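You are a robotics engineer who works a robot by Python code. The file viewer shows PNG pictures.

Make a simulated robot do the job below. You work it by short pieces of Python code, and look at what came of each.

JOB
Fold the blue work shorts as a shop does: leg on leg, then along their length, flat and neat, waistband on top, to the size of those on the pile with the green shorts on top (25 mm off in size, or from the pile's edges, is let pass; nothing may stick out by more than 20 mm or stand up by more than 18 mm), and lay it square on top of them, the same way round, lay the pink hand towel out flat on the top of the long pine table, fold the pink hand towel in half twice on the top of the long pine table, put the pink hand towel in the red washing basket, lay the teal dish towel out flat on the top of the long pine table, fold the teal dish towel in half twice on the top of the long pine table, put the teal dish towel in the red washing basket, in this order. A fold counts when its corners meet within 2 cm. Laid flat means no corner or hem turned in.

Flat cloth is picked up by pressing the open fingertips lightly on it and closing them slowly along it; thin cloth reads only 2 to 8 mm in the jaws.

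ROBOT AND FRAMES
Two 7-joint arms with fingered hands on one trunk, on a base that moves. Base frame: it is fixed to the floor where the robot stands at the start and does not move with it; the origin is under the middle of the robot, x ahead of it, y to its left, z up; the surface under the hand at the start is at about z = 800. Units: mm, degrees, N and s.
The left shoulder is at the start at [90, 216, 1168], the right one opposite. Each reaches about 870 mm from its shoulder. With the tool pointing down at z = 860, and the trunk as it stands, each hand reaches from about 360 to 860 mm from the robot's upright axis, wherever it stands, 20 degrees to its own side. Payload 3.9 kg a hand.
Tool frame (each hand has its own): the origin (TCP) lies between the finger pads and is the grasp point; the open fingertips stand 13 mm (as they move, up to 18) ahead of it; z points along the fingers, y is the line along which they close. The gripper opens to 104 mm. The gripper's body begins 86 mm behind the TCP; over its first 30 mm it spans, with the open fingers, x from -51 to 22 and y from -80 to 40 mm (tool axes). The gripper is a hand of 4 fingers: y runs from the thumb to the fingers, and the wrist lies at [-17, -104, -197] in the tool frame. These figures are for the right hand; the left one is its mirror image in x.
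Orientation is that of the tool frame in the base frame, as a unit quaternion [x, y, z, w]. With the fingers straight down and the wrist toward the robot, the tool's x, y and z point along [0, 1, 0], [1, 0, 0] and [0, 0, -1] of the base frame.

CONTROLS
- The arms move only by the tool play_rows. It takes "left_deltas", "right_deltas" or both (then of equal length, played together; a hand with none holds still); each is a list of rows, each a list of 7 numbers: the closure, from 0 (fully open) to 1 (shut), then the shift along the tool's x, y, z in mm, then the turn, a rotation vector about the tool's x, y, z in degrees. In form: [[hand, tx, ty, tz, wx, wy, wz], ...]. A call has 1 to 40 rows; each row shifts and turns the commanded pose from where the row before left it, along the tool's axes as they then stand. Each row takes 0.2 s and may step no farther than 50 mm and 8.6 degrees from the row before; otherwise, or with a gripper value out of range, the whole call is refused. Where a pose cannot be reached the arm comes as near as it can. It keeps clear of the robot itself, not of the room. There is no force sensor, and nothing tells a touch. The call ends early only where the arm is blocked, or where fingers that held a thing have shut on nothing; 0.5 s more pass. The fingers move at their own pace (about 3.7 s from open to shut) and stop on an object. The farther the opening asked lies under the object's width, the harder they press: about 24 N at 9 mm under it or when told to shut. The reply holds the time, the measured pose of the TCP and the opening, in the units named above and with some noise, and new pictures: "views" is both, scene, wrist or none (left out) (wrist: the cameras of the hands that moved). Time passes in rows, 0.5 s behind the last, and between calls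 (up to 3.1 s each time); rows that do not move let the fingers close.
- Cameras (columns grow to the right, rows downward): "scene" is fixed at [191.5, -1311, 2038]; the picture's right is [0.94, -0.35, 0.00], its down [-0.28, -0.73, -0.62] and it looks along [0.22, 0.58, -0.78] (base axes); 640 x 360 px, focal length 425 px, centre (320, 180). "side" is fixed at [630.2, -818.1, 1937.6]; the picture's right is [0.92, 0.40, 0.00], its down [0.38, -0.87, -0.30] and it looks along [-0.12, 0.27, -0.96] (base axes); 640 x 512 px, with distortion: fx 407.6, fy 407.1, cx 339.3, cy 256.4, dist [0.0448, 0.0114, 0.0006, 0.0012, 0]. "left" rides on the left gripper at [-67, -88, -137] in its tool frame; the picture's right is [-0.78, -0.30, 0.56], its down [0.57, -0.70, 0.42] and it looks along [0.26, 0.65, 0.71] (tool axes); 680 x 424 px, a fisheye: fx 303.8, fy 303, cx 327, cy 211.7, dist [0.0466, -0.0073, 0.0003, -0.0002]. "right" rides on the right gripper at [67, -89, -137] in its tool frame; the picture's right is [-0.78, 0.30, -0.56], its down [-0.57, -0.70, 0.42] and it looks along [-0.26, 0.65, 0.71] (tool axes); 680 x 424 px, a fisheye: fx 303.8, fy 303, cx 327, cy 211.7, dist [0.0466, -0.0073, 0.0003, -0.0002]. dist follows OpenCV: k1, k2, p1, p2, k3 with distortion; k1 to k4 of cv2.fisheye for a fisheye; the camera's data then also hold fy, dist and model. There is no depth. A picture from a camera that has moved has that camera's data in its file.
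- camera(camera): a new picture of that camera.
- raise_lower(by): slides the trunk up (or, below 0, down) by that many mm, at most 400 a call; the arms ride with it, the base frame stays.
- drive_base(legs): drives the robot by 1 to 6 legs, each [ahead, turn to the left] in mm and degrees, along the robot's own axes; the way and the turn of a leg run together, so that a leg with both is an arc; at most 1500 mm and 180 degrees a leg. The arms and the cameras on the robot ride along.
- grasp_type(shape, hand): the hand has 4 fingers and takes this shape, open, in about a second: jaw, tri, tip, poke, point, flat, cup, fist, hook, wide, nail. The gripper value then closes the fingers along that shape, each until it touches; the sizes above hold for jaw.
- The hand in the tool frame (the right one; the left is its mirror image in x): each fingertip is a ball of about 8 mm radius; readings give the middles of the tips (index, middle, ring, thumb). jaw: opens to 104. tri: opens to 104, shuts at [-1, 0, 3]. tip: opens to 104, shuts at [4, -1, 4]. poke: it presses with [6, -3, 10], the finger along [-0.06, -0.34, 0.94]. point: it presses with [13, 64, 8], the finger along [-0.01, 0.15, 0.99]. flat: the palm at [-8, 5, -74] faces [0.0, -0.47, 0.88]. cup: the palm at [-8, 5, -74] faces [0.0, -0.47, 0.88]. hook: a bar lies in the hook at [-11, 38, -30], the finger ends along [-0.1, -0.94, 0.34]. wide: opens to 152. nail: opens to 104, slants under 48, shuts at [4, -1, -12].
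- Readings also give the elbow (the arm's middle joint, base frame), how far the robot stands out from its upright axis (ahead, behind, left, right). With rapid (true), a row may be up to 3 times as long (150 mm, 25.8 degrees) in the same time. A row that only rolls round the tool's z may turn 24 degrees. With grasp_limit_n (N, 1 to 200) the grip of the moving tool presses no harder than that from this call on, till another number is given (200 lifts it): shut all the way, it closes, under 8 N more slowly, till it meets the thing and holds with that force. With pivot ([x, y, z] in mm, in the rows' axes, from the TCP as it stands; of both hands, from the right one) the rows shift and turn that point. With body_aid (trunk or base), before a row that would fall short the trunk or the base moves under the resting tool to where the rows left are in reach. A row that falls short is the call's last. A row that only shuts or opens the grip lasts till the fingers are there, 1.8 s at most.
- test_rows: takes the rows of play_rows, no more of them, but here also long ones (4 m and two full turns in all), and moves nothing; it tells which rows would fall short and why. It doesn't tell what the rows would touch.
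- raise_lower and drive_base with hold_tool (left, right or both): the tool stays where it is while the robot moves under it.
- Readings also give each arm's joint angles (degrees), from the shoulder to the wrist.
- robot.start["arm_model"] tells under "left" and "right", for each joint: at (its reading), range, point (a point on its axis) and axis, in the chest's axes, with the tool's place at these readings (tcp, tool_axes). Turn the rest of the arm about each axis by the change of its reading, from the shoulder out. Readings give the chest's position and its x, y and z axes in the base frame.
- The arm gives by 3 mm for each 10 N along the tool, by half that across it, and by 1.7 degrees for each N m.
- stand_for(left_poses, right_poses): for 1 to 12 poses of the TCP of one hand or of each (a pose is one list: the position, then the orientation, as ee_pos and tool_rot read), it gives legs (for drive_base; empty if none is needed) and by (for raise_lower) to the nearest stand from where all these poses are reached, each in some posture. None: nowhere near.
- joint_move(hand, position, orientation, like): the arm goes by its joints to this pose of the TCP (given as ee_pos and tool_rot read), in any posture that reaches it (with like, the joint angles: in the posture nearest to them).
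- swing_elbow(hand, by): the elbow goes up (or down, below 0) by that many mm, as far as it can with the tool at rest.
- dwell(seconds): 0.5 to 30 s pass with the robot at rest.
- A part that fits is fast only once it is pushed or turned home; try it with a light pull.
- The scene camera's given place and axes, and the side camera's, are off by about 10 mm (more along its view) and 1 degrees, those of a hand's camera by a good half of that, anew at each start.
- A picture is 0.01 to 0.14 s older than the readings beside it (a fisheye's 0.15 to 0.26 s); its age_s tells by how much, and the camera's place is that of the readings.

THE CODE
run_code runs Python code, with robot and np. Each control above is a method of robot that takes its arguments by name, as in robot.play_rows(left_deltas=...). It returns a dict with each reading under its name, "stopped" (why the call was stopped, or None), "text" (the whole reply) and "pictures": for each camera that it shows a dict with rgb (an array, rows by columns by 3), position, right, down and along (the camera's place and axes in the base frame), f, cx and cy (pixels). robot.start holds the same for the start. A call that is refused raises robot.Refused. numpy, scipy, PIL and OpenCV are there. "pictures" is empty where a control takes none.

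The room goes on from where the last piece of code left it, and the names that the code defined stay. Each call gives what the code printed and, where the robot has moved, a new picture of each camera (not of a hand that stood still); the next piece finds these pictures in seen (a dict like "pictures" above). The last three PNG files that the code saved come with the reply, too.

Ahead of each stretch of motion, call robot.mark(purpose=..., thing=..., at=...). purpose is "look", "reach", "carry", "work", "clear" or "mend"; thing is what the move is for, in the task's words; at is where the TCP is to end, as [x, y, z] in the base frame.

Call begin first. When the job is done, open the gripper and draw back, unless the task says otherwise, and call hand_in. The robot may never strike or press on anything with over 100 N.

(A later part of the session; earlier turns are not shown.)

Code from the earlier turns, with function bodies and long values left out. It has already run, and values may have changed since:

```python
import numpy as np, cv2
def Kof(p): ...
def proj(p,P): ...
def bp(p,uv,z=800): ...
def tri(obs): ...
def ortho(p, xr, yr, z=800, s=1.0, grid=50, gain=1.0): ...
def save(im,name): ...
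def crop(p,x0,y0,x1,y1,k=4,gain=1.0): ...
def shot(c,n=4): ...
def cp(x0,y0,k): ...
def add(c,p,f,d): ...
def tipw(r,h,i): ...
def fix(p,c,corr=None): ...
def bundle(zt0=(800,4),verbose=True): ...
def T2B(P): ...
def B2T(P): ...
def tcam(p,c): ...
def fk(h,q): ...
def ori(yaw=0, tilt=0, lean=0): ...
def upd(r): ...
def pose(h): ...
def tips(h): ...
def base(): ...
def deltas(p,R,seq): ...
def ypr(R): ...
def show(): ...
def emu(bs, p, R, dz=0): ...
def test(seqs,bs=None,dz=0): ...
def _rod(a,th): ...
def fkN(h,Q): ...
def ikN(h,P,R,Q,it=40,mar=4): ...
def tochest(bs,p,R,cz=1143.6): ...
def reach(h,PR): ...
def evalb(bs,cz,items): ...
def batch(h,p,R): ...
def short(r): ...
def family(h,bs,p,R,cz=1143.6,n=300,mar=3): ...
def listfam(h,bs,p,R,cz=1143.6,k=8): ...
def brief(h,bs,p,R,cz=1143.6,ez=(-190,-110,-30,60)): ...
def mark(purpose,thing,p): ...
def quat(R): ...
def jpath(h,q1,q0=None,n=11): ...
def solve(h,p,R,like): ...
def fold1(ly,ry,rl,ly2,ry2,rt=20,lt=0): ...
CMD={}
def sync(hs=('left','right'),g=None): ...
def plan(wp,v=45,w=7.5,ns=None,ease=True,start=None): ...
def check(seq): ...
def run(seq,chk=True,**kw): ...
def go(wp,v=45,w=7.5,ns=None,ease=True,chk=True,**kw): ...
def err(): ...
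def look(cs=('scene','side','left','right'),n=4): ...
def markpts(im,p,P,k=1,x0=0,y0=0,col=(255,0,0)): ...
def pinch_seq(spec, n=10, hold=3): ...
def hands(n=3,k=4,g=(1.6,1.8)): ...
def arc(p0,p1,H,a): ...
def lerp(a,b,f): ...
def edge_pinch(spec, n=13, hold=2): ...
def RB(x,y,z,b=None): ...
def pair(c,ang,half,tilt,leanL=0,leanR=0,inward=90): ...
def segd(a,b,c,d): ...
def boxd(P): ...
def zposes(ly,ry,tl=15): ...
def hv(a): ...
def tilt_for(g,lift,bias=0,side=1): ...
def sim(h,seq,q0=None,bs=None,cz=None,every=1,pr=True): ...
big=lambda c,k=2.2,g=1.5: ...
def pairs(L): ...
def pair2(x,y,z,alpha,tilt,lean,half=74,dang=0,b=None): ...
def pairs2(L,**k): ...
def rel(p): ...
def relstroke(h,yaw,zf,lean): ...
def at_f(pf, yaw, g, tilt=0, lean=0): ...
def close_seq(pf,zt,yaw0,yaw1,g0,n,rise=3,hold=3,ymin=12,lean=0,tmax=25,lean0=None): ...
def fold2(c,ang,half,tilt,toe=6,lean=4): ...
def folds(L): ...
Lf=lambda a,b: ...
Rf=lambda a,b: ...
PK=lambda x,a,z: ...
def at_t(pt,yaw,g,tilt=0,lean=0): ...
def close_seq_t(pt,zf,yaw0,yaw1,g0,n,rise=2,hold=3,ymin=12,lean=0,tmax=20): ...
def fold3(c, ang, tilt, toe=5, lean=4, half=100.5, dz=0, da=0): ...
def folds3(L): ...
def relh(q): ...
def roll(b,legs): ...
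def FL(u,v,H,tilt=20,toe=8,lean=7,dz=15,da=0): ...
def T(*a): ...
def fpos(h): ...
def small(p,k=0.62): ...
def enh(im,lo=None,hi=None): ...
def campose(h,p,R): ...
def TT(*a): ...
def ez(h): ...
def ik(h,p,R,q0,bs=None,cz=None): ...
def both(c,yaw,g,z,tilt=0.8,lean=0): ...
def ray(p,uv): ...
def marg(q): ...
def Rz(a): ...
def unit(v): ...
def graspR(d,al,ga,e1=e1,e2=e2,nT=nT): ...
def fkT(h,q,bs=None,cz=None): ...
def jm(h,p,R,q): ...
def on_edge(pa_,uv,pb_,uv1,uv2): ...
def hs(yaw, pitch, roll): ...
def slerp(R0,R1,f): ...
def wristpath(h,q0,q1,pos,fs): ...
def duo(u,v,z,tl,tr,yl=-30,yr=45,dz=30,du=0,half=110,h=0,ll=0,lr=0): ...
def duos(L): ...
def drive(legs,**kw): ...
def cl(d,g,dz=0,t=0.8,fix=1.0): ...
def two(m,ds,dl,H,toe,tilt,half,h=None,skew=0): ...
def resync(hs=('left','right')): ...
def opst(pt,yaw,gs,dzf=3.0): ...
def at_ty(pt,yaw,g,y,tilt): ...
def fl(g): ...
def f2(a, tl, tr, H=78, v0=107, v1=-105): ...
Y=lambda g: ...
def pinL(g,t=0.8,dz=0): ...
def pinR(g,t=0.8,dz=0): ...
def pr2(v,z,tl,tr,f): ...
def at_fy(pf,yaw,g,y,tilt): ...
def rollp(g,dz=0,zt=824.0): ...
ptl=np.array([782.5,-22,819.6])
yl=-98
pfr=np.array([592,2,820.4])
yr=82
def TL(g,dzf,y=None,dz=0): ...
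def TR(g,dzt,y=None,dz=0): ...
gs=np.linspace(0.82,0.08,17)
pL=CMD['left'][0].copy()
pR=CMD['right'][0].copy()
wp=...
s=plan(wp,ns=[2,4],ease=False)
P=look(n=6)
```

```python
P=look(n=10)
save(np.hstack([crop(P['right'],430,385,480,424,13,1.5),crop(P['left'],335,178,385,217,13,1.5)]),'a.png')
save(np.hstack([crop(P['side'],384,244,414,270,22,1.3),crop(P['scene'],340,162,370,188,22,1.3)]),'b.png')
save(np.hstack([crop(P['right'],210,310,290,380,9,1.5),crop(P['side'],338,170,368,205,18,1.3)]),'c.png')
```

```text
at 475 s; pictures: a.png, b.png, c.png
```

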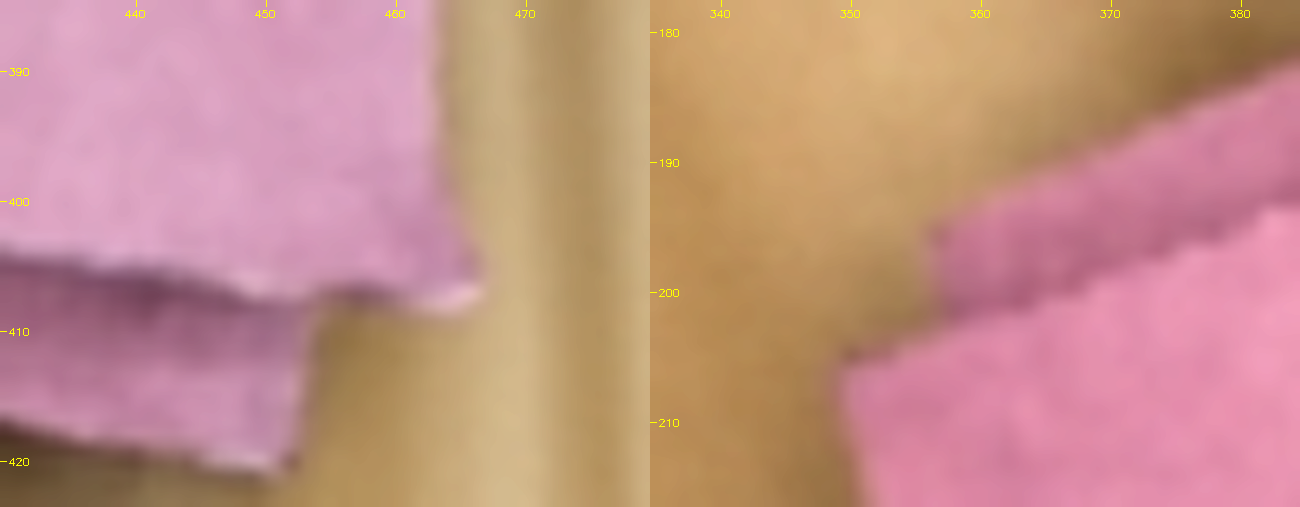

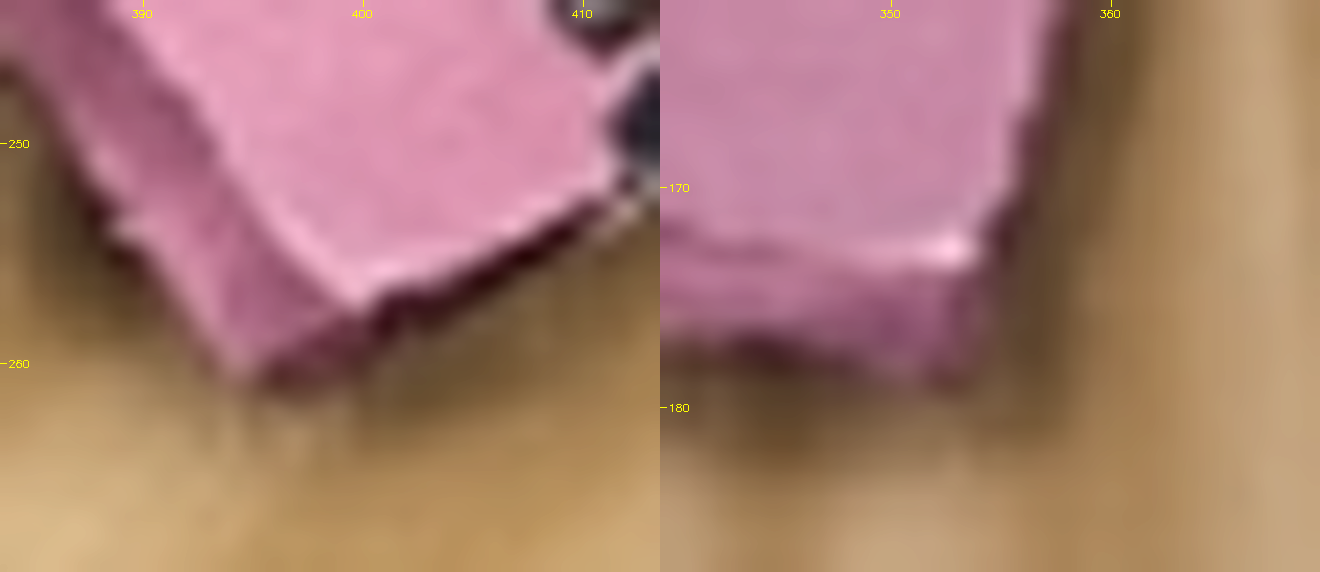

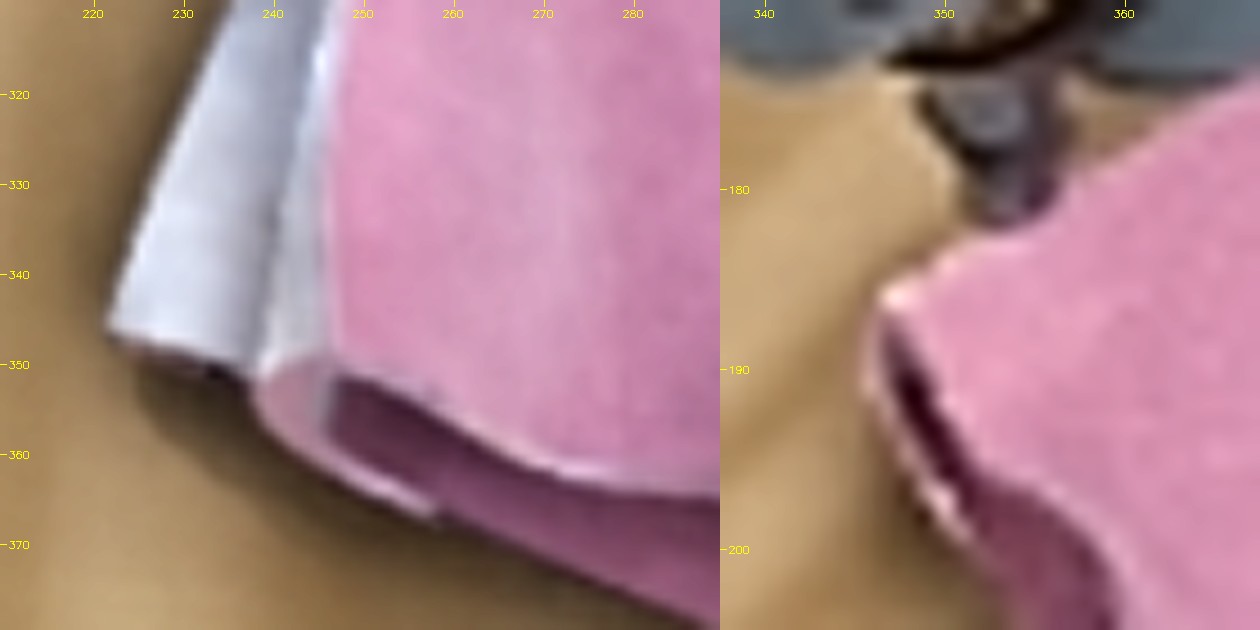

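```python
L4=TT((P['left'],(349,205.5)),(P['side'],(399.7,257.8)),(P['scene'],(353.7,173)))
L3=TT((P['left'],(356,195)),(P['side'],(394.3,260.8)))
print('L4',L4,TT((P['left'],(349,205.5)),(P['right'],(466.7,407))),TT((P['left'],(349,205.5)),(P['side'],(399.7,257.8))))
print('L3',L3,TT((P['left'],(356,195)),(P['right'],(452,421))))
print('side bottom corner',bp(P['side'],(396.5,262),801),bp(P['scene'],(353,179),801), TT((P['side'],(396.5,262)),(P['scene'],(353,179))))
# near corners
print('near top',TT((P['right'],(245,349)),(P['left'],(618.5,78))),TT((P['right'],(245,349)),(P['side'],(346.7,185.7))))
print('near bottom',bp(P['right'],(221.5,346),806))
save(np.hstack([crop(P['side'],375,230,425,275,14,2.2),crop(P['scene'],330,150,370,195,14,2.2)]),'a.png')
save(np.vstack([crop(P['scene'],275,135,370,190,12,1.6)]),'b.png')
```

```text
L4 (array([ 773.8, -185.5,  825.6]), array([3.1, 2.3, 1.4])) (array([ 777.2, -185.8,  826.9]), array([1.9, 1.9])) (array([ 774.5, -186. ,  824.5]), array([2.6, 2.6]))
L3 (array([ 767.1, -199.6,  811.2]), array([1.9, 1.9])) (array([ 769.8, -201.7,  810.4]), array([1.8, 1.8]))
side bottom corner [[ 771.5 -195.4  801. ]] [[ 770.9 -193.6  801. ]] (array([ 771.1, -195.9,  803.5]), array([0.6, 0.6]))
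near top (array([ 513.7, -125.7,  835.5]), array([1.7, 1.7])) (array([ 511.4, -128.1,  844.3]), array([0.1, 0.1]))
near bottom [[ 505.  -125.2  806. ]]
at 475 s; pictures: a.png, b.png
```

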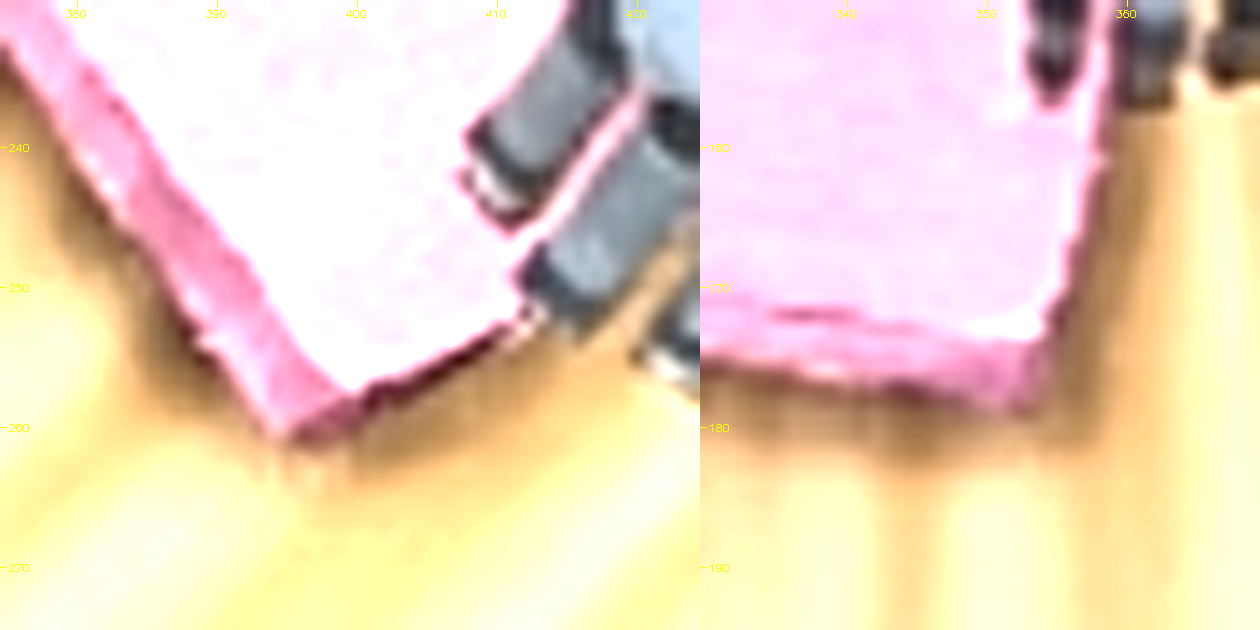

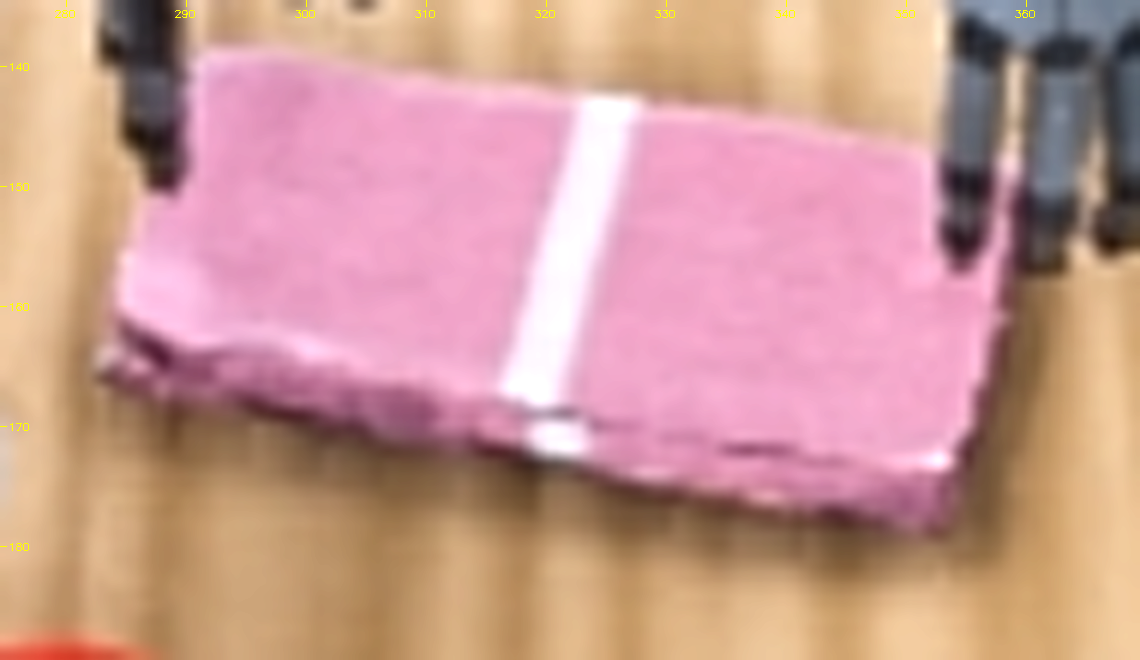

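```python
pfl=np.array([757.5,-174,819.3]); ptr=np.array([528,-116.5,822.0])
wp={'left':[at_f(pfl+[2,8,30],-100,0.5,-11),at_f(pfl+[1,4.5,11],-102,0.56,-11),at_f(pfl,-102,0.58,-11)],
    'right':[at_t(ptr+[1,6,40],72,0.5,9),at_t(ptr+[0,3,18],72,0.56,11),at_t(ptr,72,0.58,12)]}
s=plan(wp,ns=[4,2,3],ease=False)
for h in s: s[h]+=[s[h][-1]]*4
mark('work','pink hand towel',s['left'][-1][0])
r=run(s); err()
save(np.vstack([big('left',1.3,1.4),big('right',1.3,1.4)]),'c.png') if look() else None
pL=CMD['left'][0].copy(); pR=CMD['right'][0].copy()
wp={'left':[(pL+[0,0,20],CMD['left'][1],0.58),(np.array([790,-90,915.]),ori(-88,-8,0),0.5)],
    'right':[(pR+[0,0,22],CMD['right'][1],0.55),(np.array([575,-88,900.]),ori(74,4,0),0.3)]}
s=plan(wp,ns=[2,4],ease=False)
mark('clear','pink hand towel',s['left'][-1][0])
r=run(s)
P=look(n=10)
save(np.vstack([big('left',1.3,1.4),big('right',1.3,1.4)]),'a.png')
save(np.hstack([crop(P['side'],384,244,414,270,22,1.3),crop(P['scene'],340,162,370,188,22,1.3)]),'b.png')
save(np.hstack([ortho(P['left'],(480,830),(-230,30),812,2.4,50,1.4),ortho(P['side'],(480,830),(-230,30),812,2.4,50,1.3)]),'c.png')
```

```text
left cmd [ 763.6 -145.5  828.8] g 0.58 err [ 2.  -0.3  1.2] rot [ 0.1 -0.1 -0. ] gap 43.2 
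    tipsT [[751.5, -171.0, 820.5], [771.0, -175.4, 820.5], [791.1, -180.0, 823.8], [771.8, -116.0, 832.4]] 
    tool [[-8.5, 28.9, 4.1], [11.4, 29.1, 4.0], [32.1, 28.8, 0.6], [-0.1, -30.3, 3.5]]
right cmd [537.  -88.8 831.5] g 0.58 err [1.3 0.4 2.5] rot [ 0.1  0.3 -0.1] gap 43.2 
    tipsT [[538.6, -57.4, 836.2], [558.4, -63.0, 836.8], [576.8, -70.5, 839.4], [529.5, -114.9, 824.7]] 
    tool [[9.2, 29.4, 4.0], [-11.3, 30.3, 3.5], [-31.1, 29.4, 0.5], [0.2, -29.2, 3.3]]
at 481 s; pictures: scene, right, left, side, a.png, b.png, c.png
```

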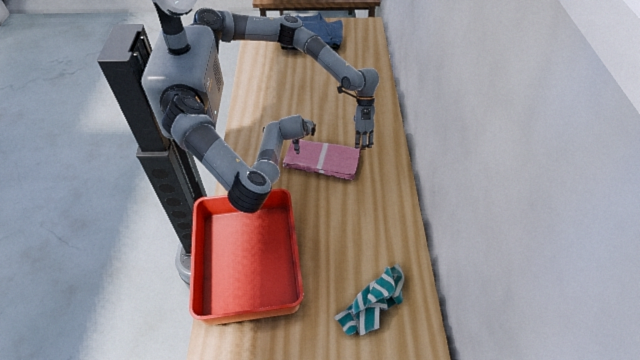

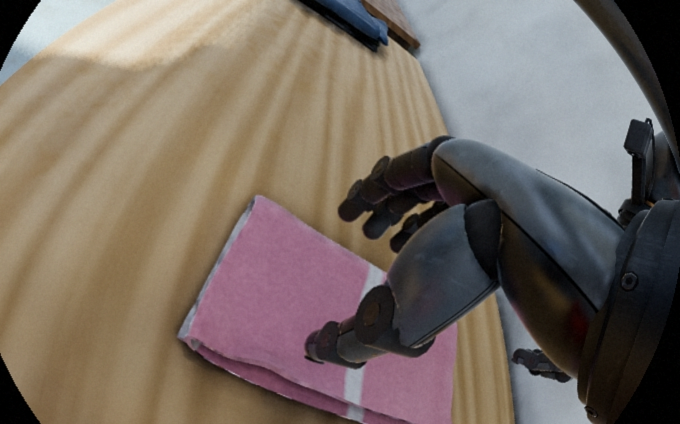

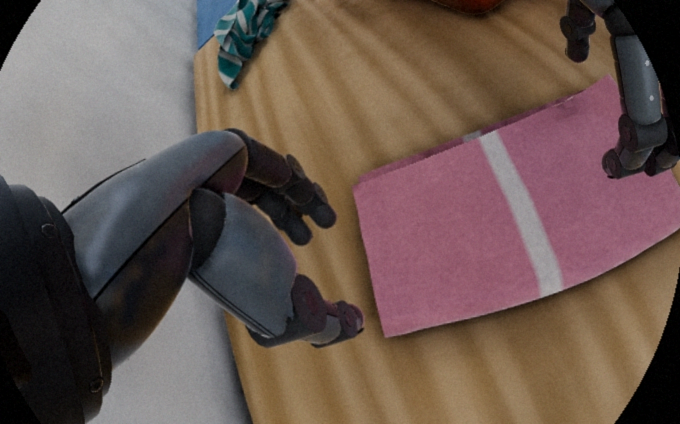

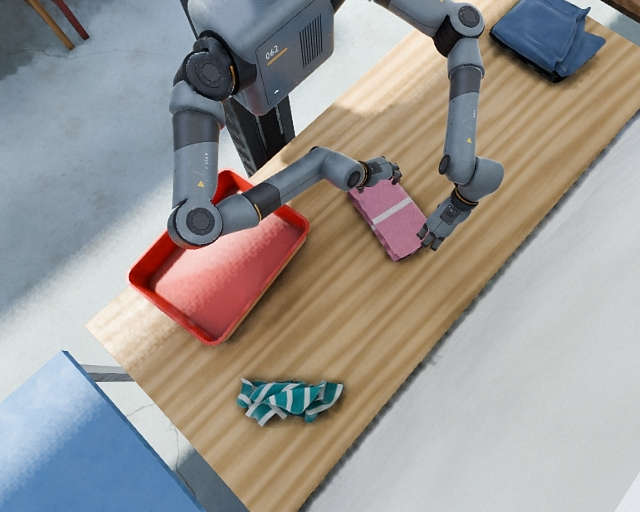

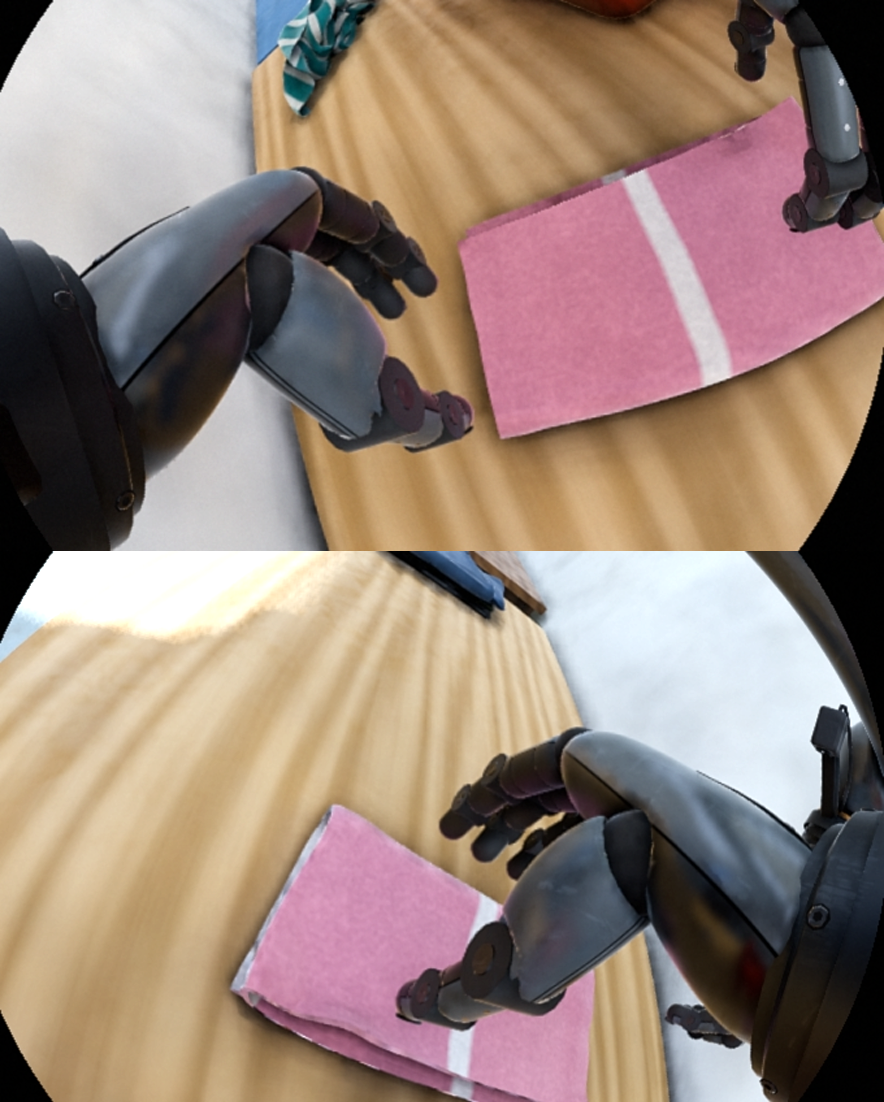

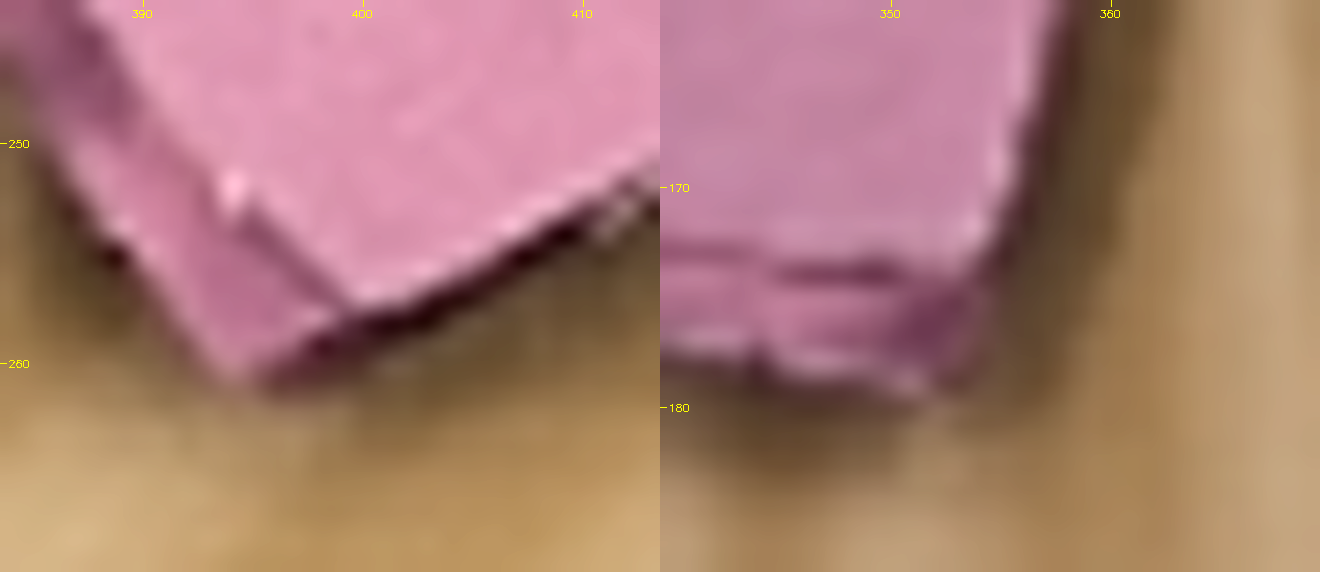

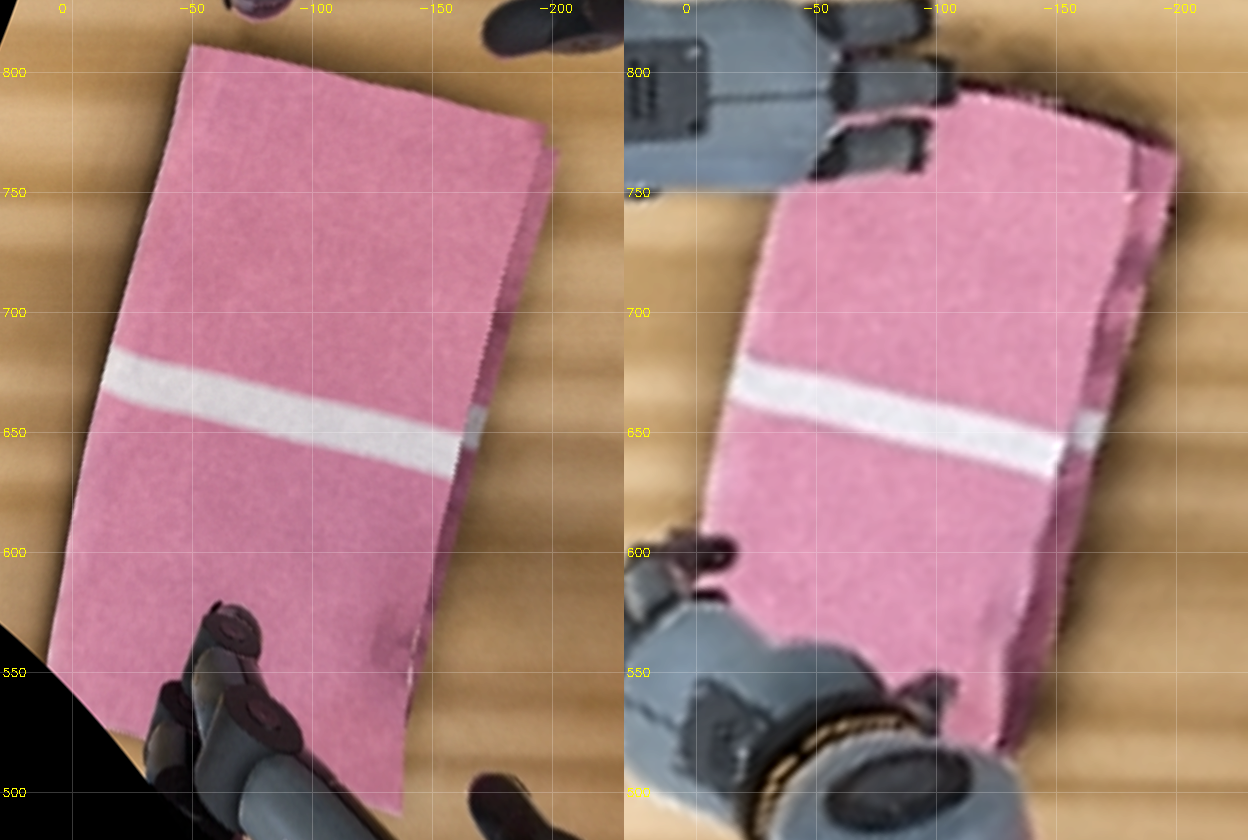

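```python
P0=dict(P)
r=robot.dwell(seconds=8); upd(r)
P=look(n=10)
save(np.vstack([np.hstack([crop(Q['side'],384,244,414,270,16,1.3),crop(Q['scene'],340,162,370,188,16,1.3),crop(Q['left'],342,168,372,194,16,1.5)]) for Q in (P0,P)]),'b.png')
```

```text
at 489 s; pictures: scene, side, b.png
```

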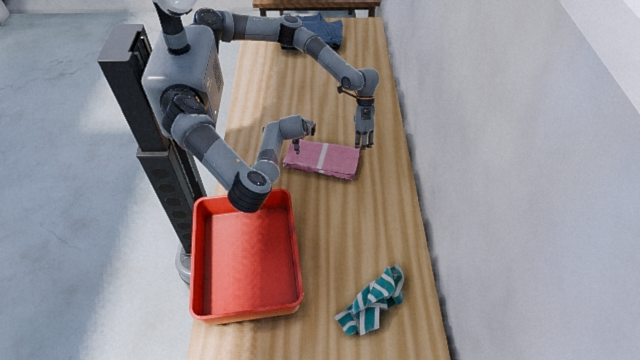

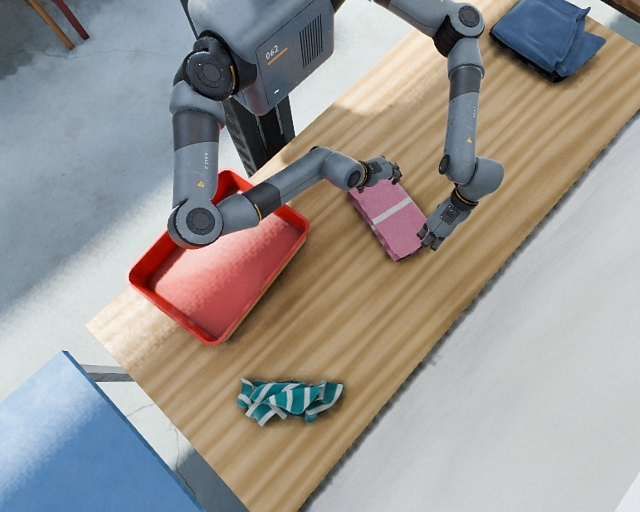

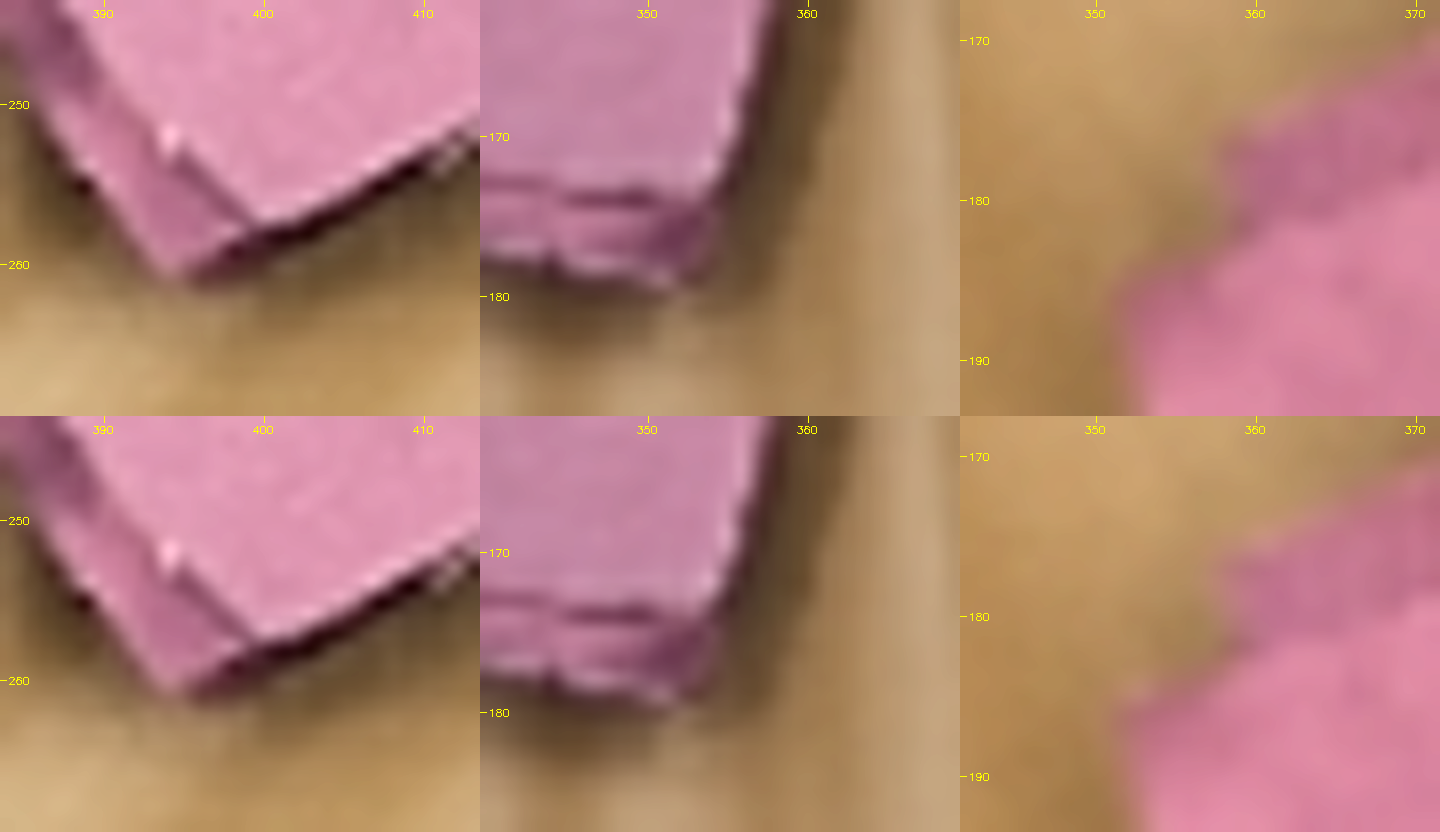

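```python
print('L4',TT((P['left'],(351.3,185.8)),(P['side'],(399.3,257.7))),TT((P['left'],(351.3,185.8)),(P['scene'],(353,174.6))))
print('L3',TT((P['left'],(357.7,176.3)),(P['side'],(394.2,261))),TT((P['left'],(357.7,176.3)),(P['scene'],(351.3,179))))
print('L1',bp(P['side'],(396.8,261.7),802),bp(P['scene'],(353,178.7),802))
# calibration check on the table plane: far edge of the table and the stripe end of L3
print('L3 stripe', TT((P['left'],(463,135)),(P['side'],(371.5,224.3))))
save(np.hstack([crop(P['side'],360,205,420,270,10,1.3),crop(P['left'],340,110,500,210,4.5,1.5)[:450].repeat(1,0) if False else cv2.resize(crop(P['left'],340,90,500,240,4,1.5),(693,650))]),'a.png')
```

```text
L4 (array([ 773.1, -187.6,  826.9]), array([1.8, 1.8])) (array([ 772.7, -189.6,  823.1]), array([2.9, 2.9]))
L3 (array([ 766.3, -201.6,  814.2]), array([0.6, 0.6])) (array([ 765.1, -202.4,  812.7]), array([2., 2.]))
L1 [[ 771.6 -194.4  802. ]] [[ 770.9 -192.9  802. ]]
L3 stripe (array([ 652.8, -165.7,  825.4]), array([8.6, 8.6]))
at 489 s; pictures: a.png
```

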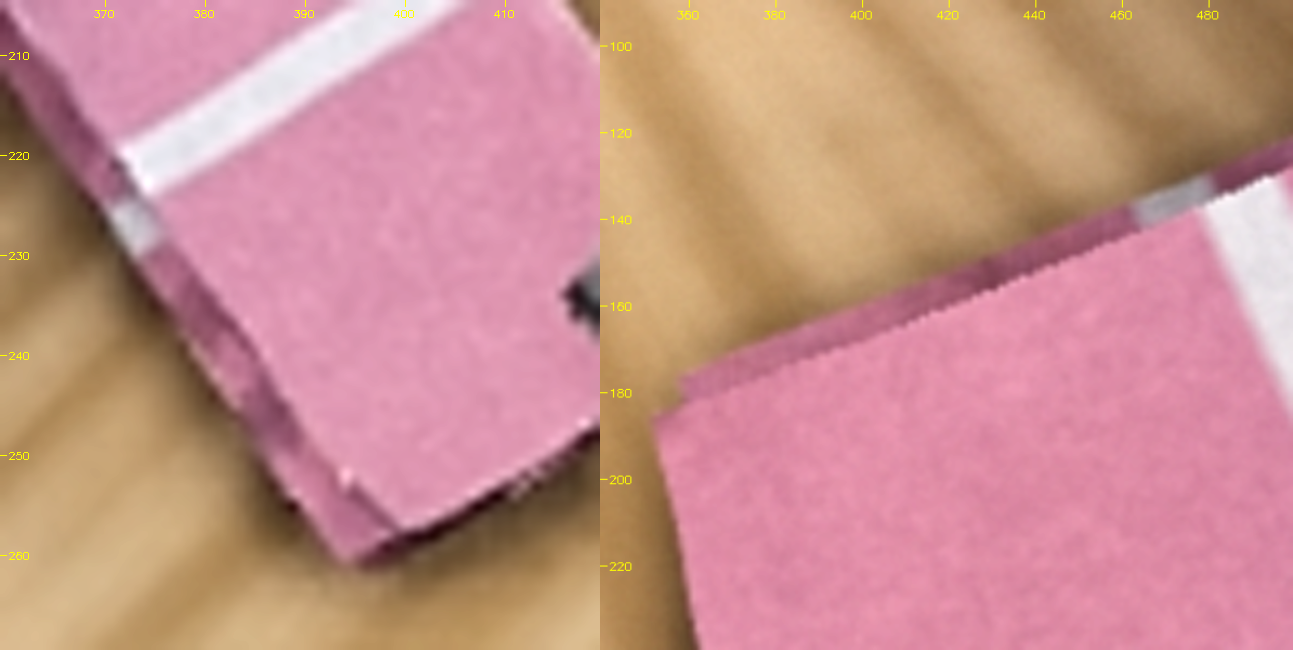

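```python
pfl=np.array([754.5,-175,818.2])
wp={'left':[at_f(pfl+[2,6,34],-100,0.7,-2),at_f(pfl+[0,1,12],-103,0.76,0.8),at_f(pfl,-103,0.76,1.0)]}
s=plan(wp,ns=[5,2,3],ease=False)['left']
s+=[s[-1]]*5
mark('work','pink hand towel',s[-1][0])
r=run({'left':s}); err()
pL=CMD['left'][0].copy()
wp={'left':[(pL+[0,0,22],CMD['left'][1],0.74),(np.array([790,-80,920.]),ori(-86,-8,0),0.55)]}
s=plan(wp,ns=[2,4],ease=False)
mark('clear','pink hand towel',s['left'][-1][0])
r=run(s)
P0=dict(P)
P=look(n=10)
save(np.vstack([np.hstack([crop(Q['side'],384,244,414,270,16,1.3),crop(Q['scene'],340,162,370,188,16,1.3)]) for Q in (P0,P)]),'b.png')
save(crop(P['left'],330,140,410,200,12,1.5),'a.png')
```

```text
left cmd [ 759.3 -154.2  821.6] g 0.76 err [1.9 0.1 2.2] rot [0.3 0.1 0.3] gap 19.1 
    tipsT [[749.9, -167.4, 819.8], [767.7, -174.7, 820.1], [788.1, -172.6, 822.7], [764.9, -137.3, 820.2]] 
    tool [[-8.0, 15.5, 4.2], [11.0, 18.5, 3.9], [30.4, 11.8, 1.3], [-0.3, -17.3, 3.4]]
right cmd [575. -88. 900.] g 0.30 err [1.7 0.9 1.3] rot [-0.  -0.2 -0.2] gap 74.5 
    tipsT [[578.1, -43.5, 900.3], [599.1, -47.3, 900.0], [621.0, -53.9, 904.7], [564.2, -131.5, 895.0]] 
    tool [[10.5, 42.2, 3.9], [-10.7, 44.2, 4.4], [-33.6, 44.1, -0.2], [-0.1, -46.4, 3.1]]
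at 494 s; pictures: scene, left, side, b.png, a.png
```

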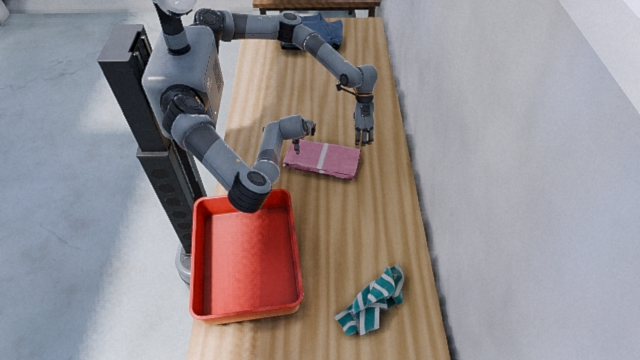

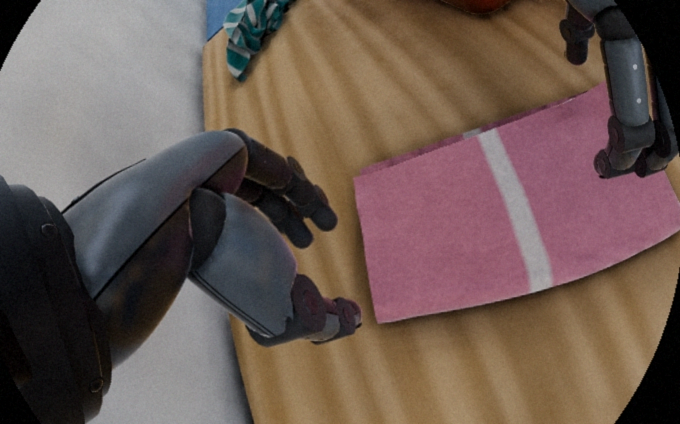

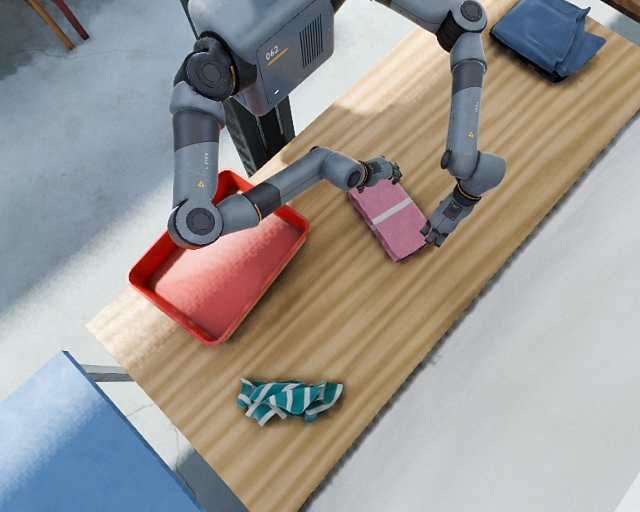

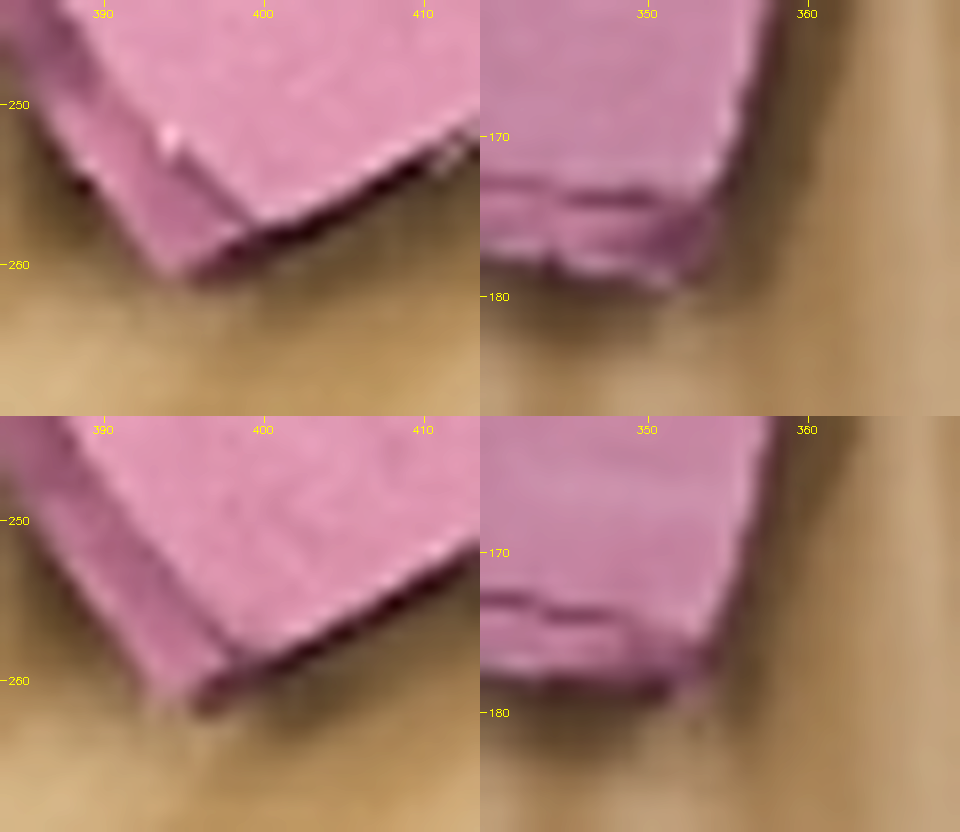

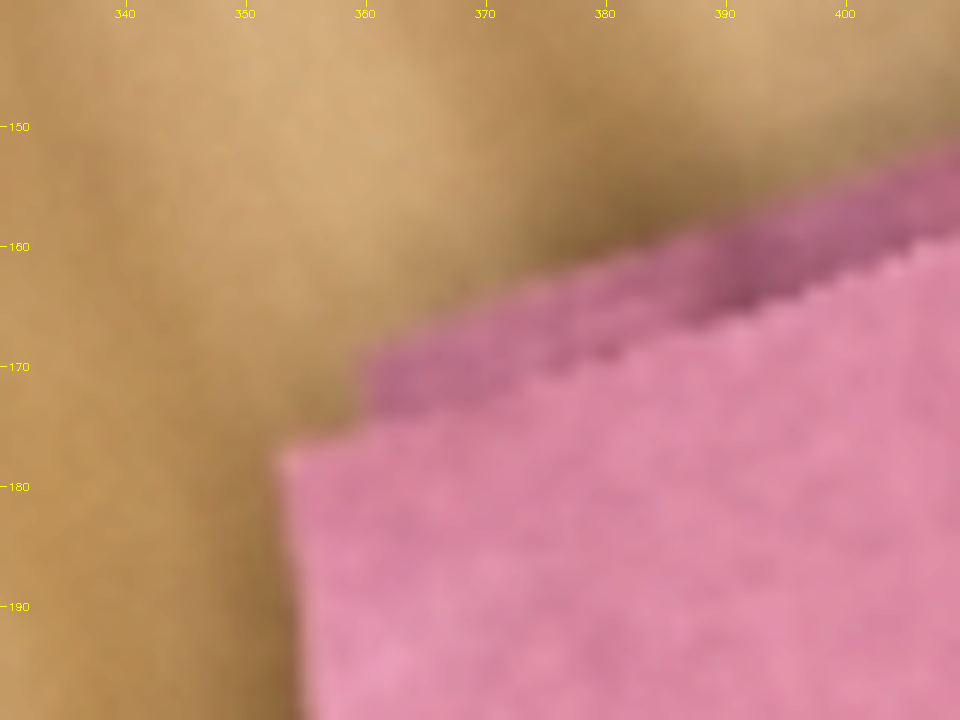

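```python
print('L4',TT((P['left'],(352.5,176.7)),(P['side'],(399,259))),TT((P['left'],(352.5,176.7)),(P['scene'],(353,175.7))))
print('L3',TT((P['left'],(359.3,168.7)),(P['side'],(393.8,261.5))),TT((P['left'],(359.3,168.7)),(P['scene'],(351.3,178.3))))
print('L1',bp(P['side'],(396.5,262.3),802),bp(P['scene'],(352.8,179),802))
save(np.hstack([ortho(P['side'],(180,680),(-800,-250),890,1.2,50,1.0),ortho(P['scene'],(180,680),(-800,-250),890,1.2,50,1.0)]),'a.png')
try:
    S0=robot.start['pictures']; print(S0.keys())
except Exception as e: print(e)
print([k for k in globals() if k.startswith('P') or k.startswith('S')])
```

```text
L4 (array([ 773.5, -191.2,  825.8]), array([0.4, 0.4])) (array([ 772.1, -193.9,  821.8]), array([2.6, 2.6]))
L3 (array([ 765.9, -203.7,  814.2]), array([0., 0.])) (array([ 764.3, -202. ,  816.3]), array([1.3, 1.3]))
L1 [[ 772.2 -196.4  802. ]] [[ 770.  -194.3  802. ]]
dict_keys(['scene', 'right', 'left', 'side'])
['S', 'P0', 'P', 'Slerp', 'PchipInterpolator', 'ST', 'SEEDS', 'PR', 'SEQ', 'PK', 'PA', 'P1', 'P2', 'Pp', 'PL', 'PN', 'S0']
at 494 s; pictures: a.png
```

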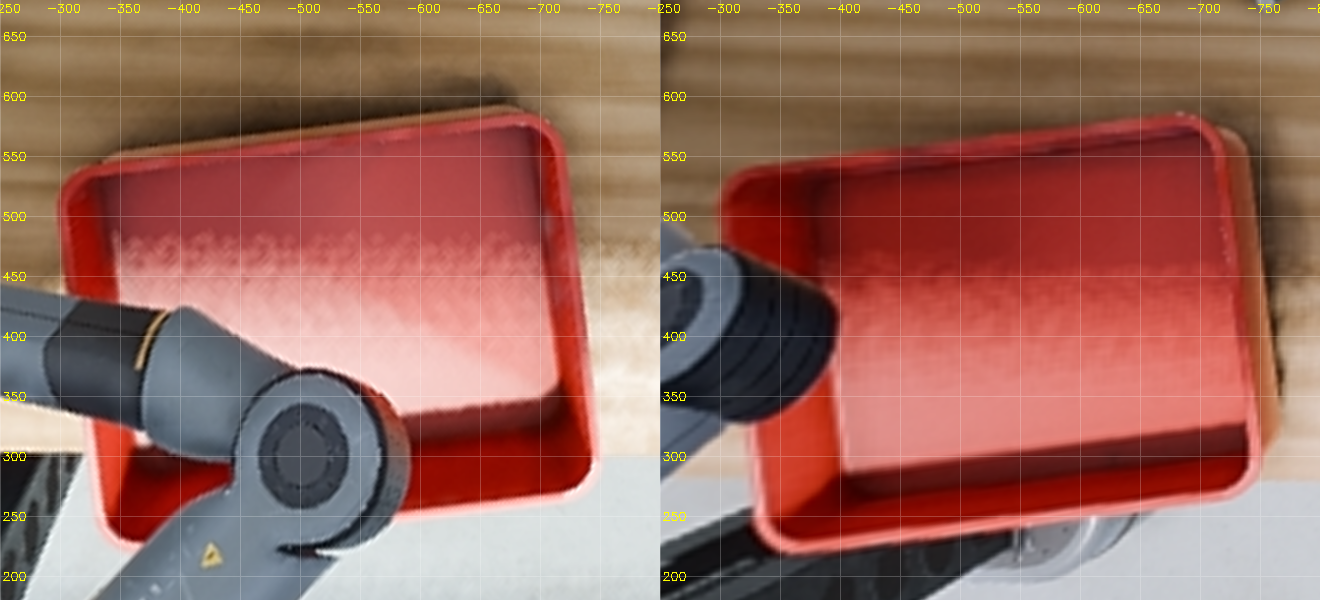

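```python
ct=np.array([653.,-92]); 
wpG={'right':[both((630,-92),77,0.25,868,0.8),both(ct,77,0.235,838,0.8),both(ct,77,0.235,820.0,0.8)],
     'left':[(np.array([770,20,960.]),ori(-62,0,0),0.55),(np.array([725,110,985.]),ori(-40,5,0),0.55),(np.array([690,160,995.]),ori(-28,8,0),0.55)]}
sG=plan(wpG,ns=[4,2,3],ease=False)
o=sim('right',sG['right'],every=4); qg=o[-1][0]; o=sim('left',sG['left'],every=4)
wpC={'right':[(np.array([650,-100,900.]),ori(75,0,0),1),(np.array([600,-200,990.]),ori(58,0,0),1),(np.array([500,-400,1000.]),ori(25,0,0),1),(np.array([420,-520,940.]),ori(7,0,0),1),(np.array([410,-523,830.]),ori(7,0,0),1)]}
sC=plan(wpC,ns=[3,4,6,5,5],ease=False,start={'right':sG['right'][-1]})
o=sim('right',sC['right'],q0=qg,every=2)
print(robot.start['arm_model']['right'])
```

```text
0 [590. -89. 895.] e 0.0 [60, 62, -87, 131, 51, -34, 19] el [ 463. -523. 1185.] wr [ 576. -205. 1085.] box 265.0
4 [636. -92. 866.] e 0.0 [65, 57, -90, 120, 64, -31, 7] el [ 489. -497. 1191.] wr [ 628. -200. 1061.] box 317.0
8 [653. -92. 833.] e 0.0 [64, 53, -92, 113, 66, -28, 3] el [ 496. -484. 1175.] wr [ 645. -200. 1028.] box 336.0
10 [653. -92. 823.] e 0.0 [63, 52, -92, 111, 65, -28, 2] el [ 496. -481. 1170.] wr [ 645. -200. 1019.] box 337.0
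0 [789. -59. 930.] e 0.0 [66, 43, -66, 87, 92, -59, -30] el [ 523.  252. 1177.] wr [ 791.   25. 1136.] box 480.0
4 [764.  36. 965.] e 0.0 [57, 68, -62, 110, 85, -47, -6] el [ 446.  353. 1202.] wr [ 721.  136. 1160.] box 424.0
8 [710. 134. 990.] e 0.0 [42, 95, -57, 131, 67, -31, 25] el [ 334.  408. 1264.] wr [ 618.  219. 1174.] box 361.0
10 [690. 160. 995.] e 0.0 [35, 104, -56, 135, 54, -25, 42] el [ 300.  409. 1293.] wr [ 582.  236. 1175.] box 341.0
0 [653. -93. 850.] e 0.0 [65, 54, -91, 115, 66, -30, 4] el [ 495. -488. 1184.] wr [ 644. -200. 1045.] box 333.0
2 [ 650. -100.  900.] e 0.0 [69, 59, -88, 121, 70, -34, 7] el [ 489. -502. 1214.] wr [ 639. -205. 1097.] box 329.0
4 [ 631. -138.  955.] e 0.0 [70, 72, -85, 134, 66, -37, 18] el [ 449. -542. 1247.] wr [ 605. -241. 1152.] box 295.0
6 [ 600. -200.  990.] e 0.0 [6, 7, -13, 140, 34, -109, -20] el [ 310. -344.  945.] wr [ 559. -297. 1187.] box 260.0
8 [ 569. -265.  996.] e 41.0 [1, 7, -5, 140, 32, -111, -19] el [ 288. -347.  941.] wr [ 553. -347. 1171.] box 274.0
10 [ 534. -336.  999.] e 96.2 [5, -6, 14, 140, 32, -111, -27] el [ 303. -292.  943.] wr [ 535. -425. 1169.] box 304.0
12 [ 500. -400. 1000.] e 75.5 [-8, 19, 28, 140, 63, -111, -13] el [ 236. -423.  958.] wr [ 498. -518. 1173.] box 352.0
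14 [ 462. -462.  986.] e 57.5 [-62, 58, 50, 140, 99, -59, -18] el [  61. -545. 1192.] wr [ 412. -582. 1171.] box 377.0
16 [ 428. -511.  956.] e 43.4 [-62, 41, 48, 140, 90, -62, -23] el [  17. -487. 1148.] wr [ 348. -607. 1139.] box 389.0
18 [ 417. -521.  923.] e 36.1 [-62, 35, 41, 140, 81, -59, -23] el [   5. -460. 1131.] wr [ 327. -600. 1105.] box 381.0
20 [ 412. -523.  881.] e 21.2 [-62, 30, 33, 140, 69, -54, -24] el [  -2. -436. 1116.] wr [ 316. -580. 1066.] box 360.0
22 [ 410. -523.  830.] e 0.0 [-62, 25, 23, 139, 56, -49, -24] el [  -5. -411. 1101.] wr [ 308. -552. 1027.] box 334.0
{'at': [-12.29, 69.14, 48.17, 131.12, 80.14, -96.17, 22.18], 'range': [[-66.0, 170.0], [-23.0, 147.0], [-147.0, 147.0], [2.0, 144.0], [-164.0, 164.0], [-115.0, 115.0], [-172.0, 172.0]], 'point': [[69.8, -153.4, 0.1], [65.4, -222.8, 0.6], [54.1, -303.5, -29.2], [50.6, -501.0, -82.2], [136.1, -486.8, -9.5], [310.1, -456.3, 152.6], [343.2, -456.6, 108.7]], 'axis': [[-0.0001, -0.9553, 0.2957], [-0.9771, 0.0629, 0.2032], [-0.1312, -0.9303, -0.3425], [-0.6164, -0.1941, 0.7631], [0.6711, 0.3774, 0.6381], [0.3002, -0.9253, 0.2316], [0.6018, -0.0047, -0.7987]], 'slides': [False, False, False, False, False, False, False], 'tcp': [414.6, -440.6, -44.0], 'tool_axes': [[0.0015, 1.0, -0.0048], [1.0, -0.0015, -0.0001], [-0.0001, -0.0048, -1.0]]}
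at 494 s; pictures: none, as the robot has not moved
```

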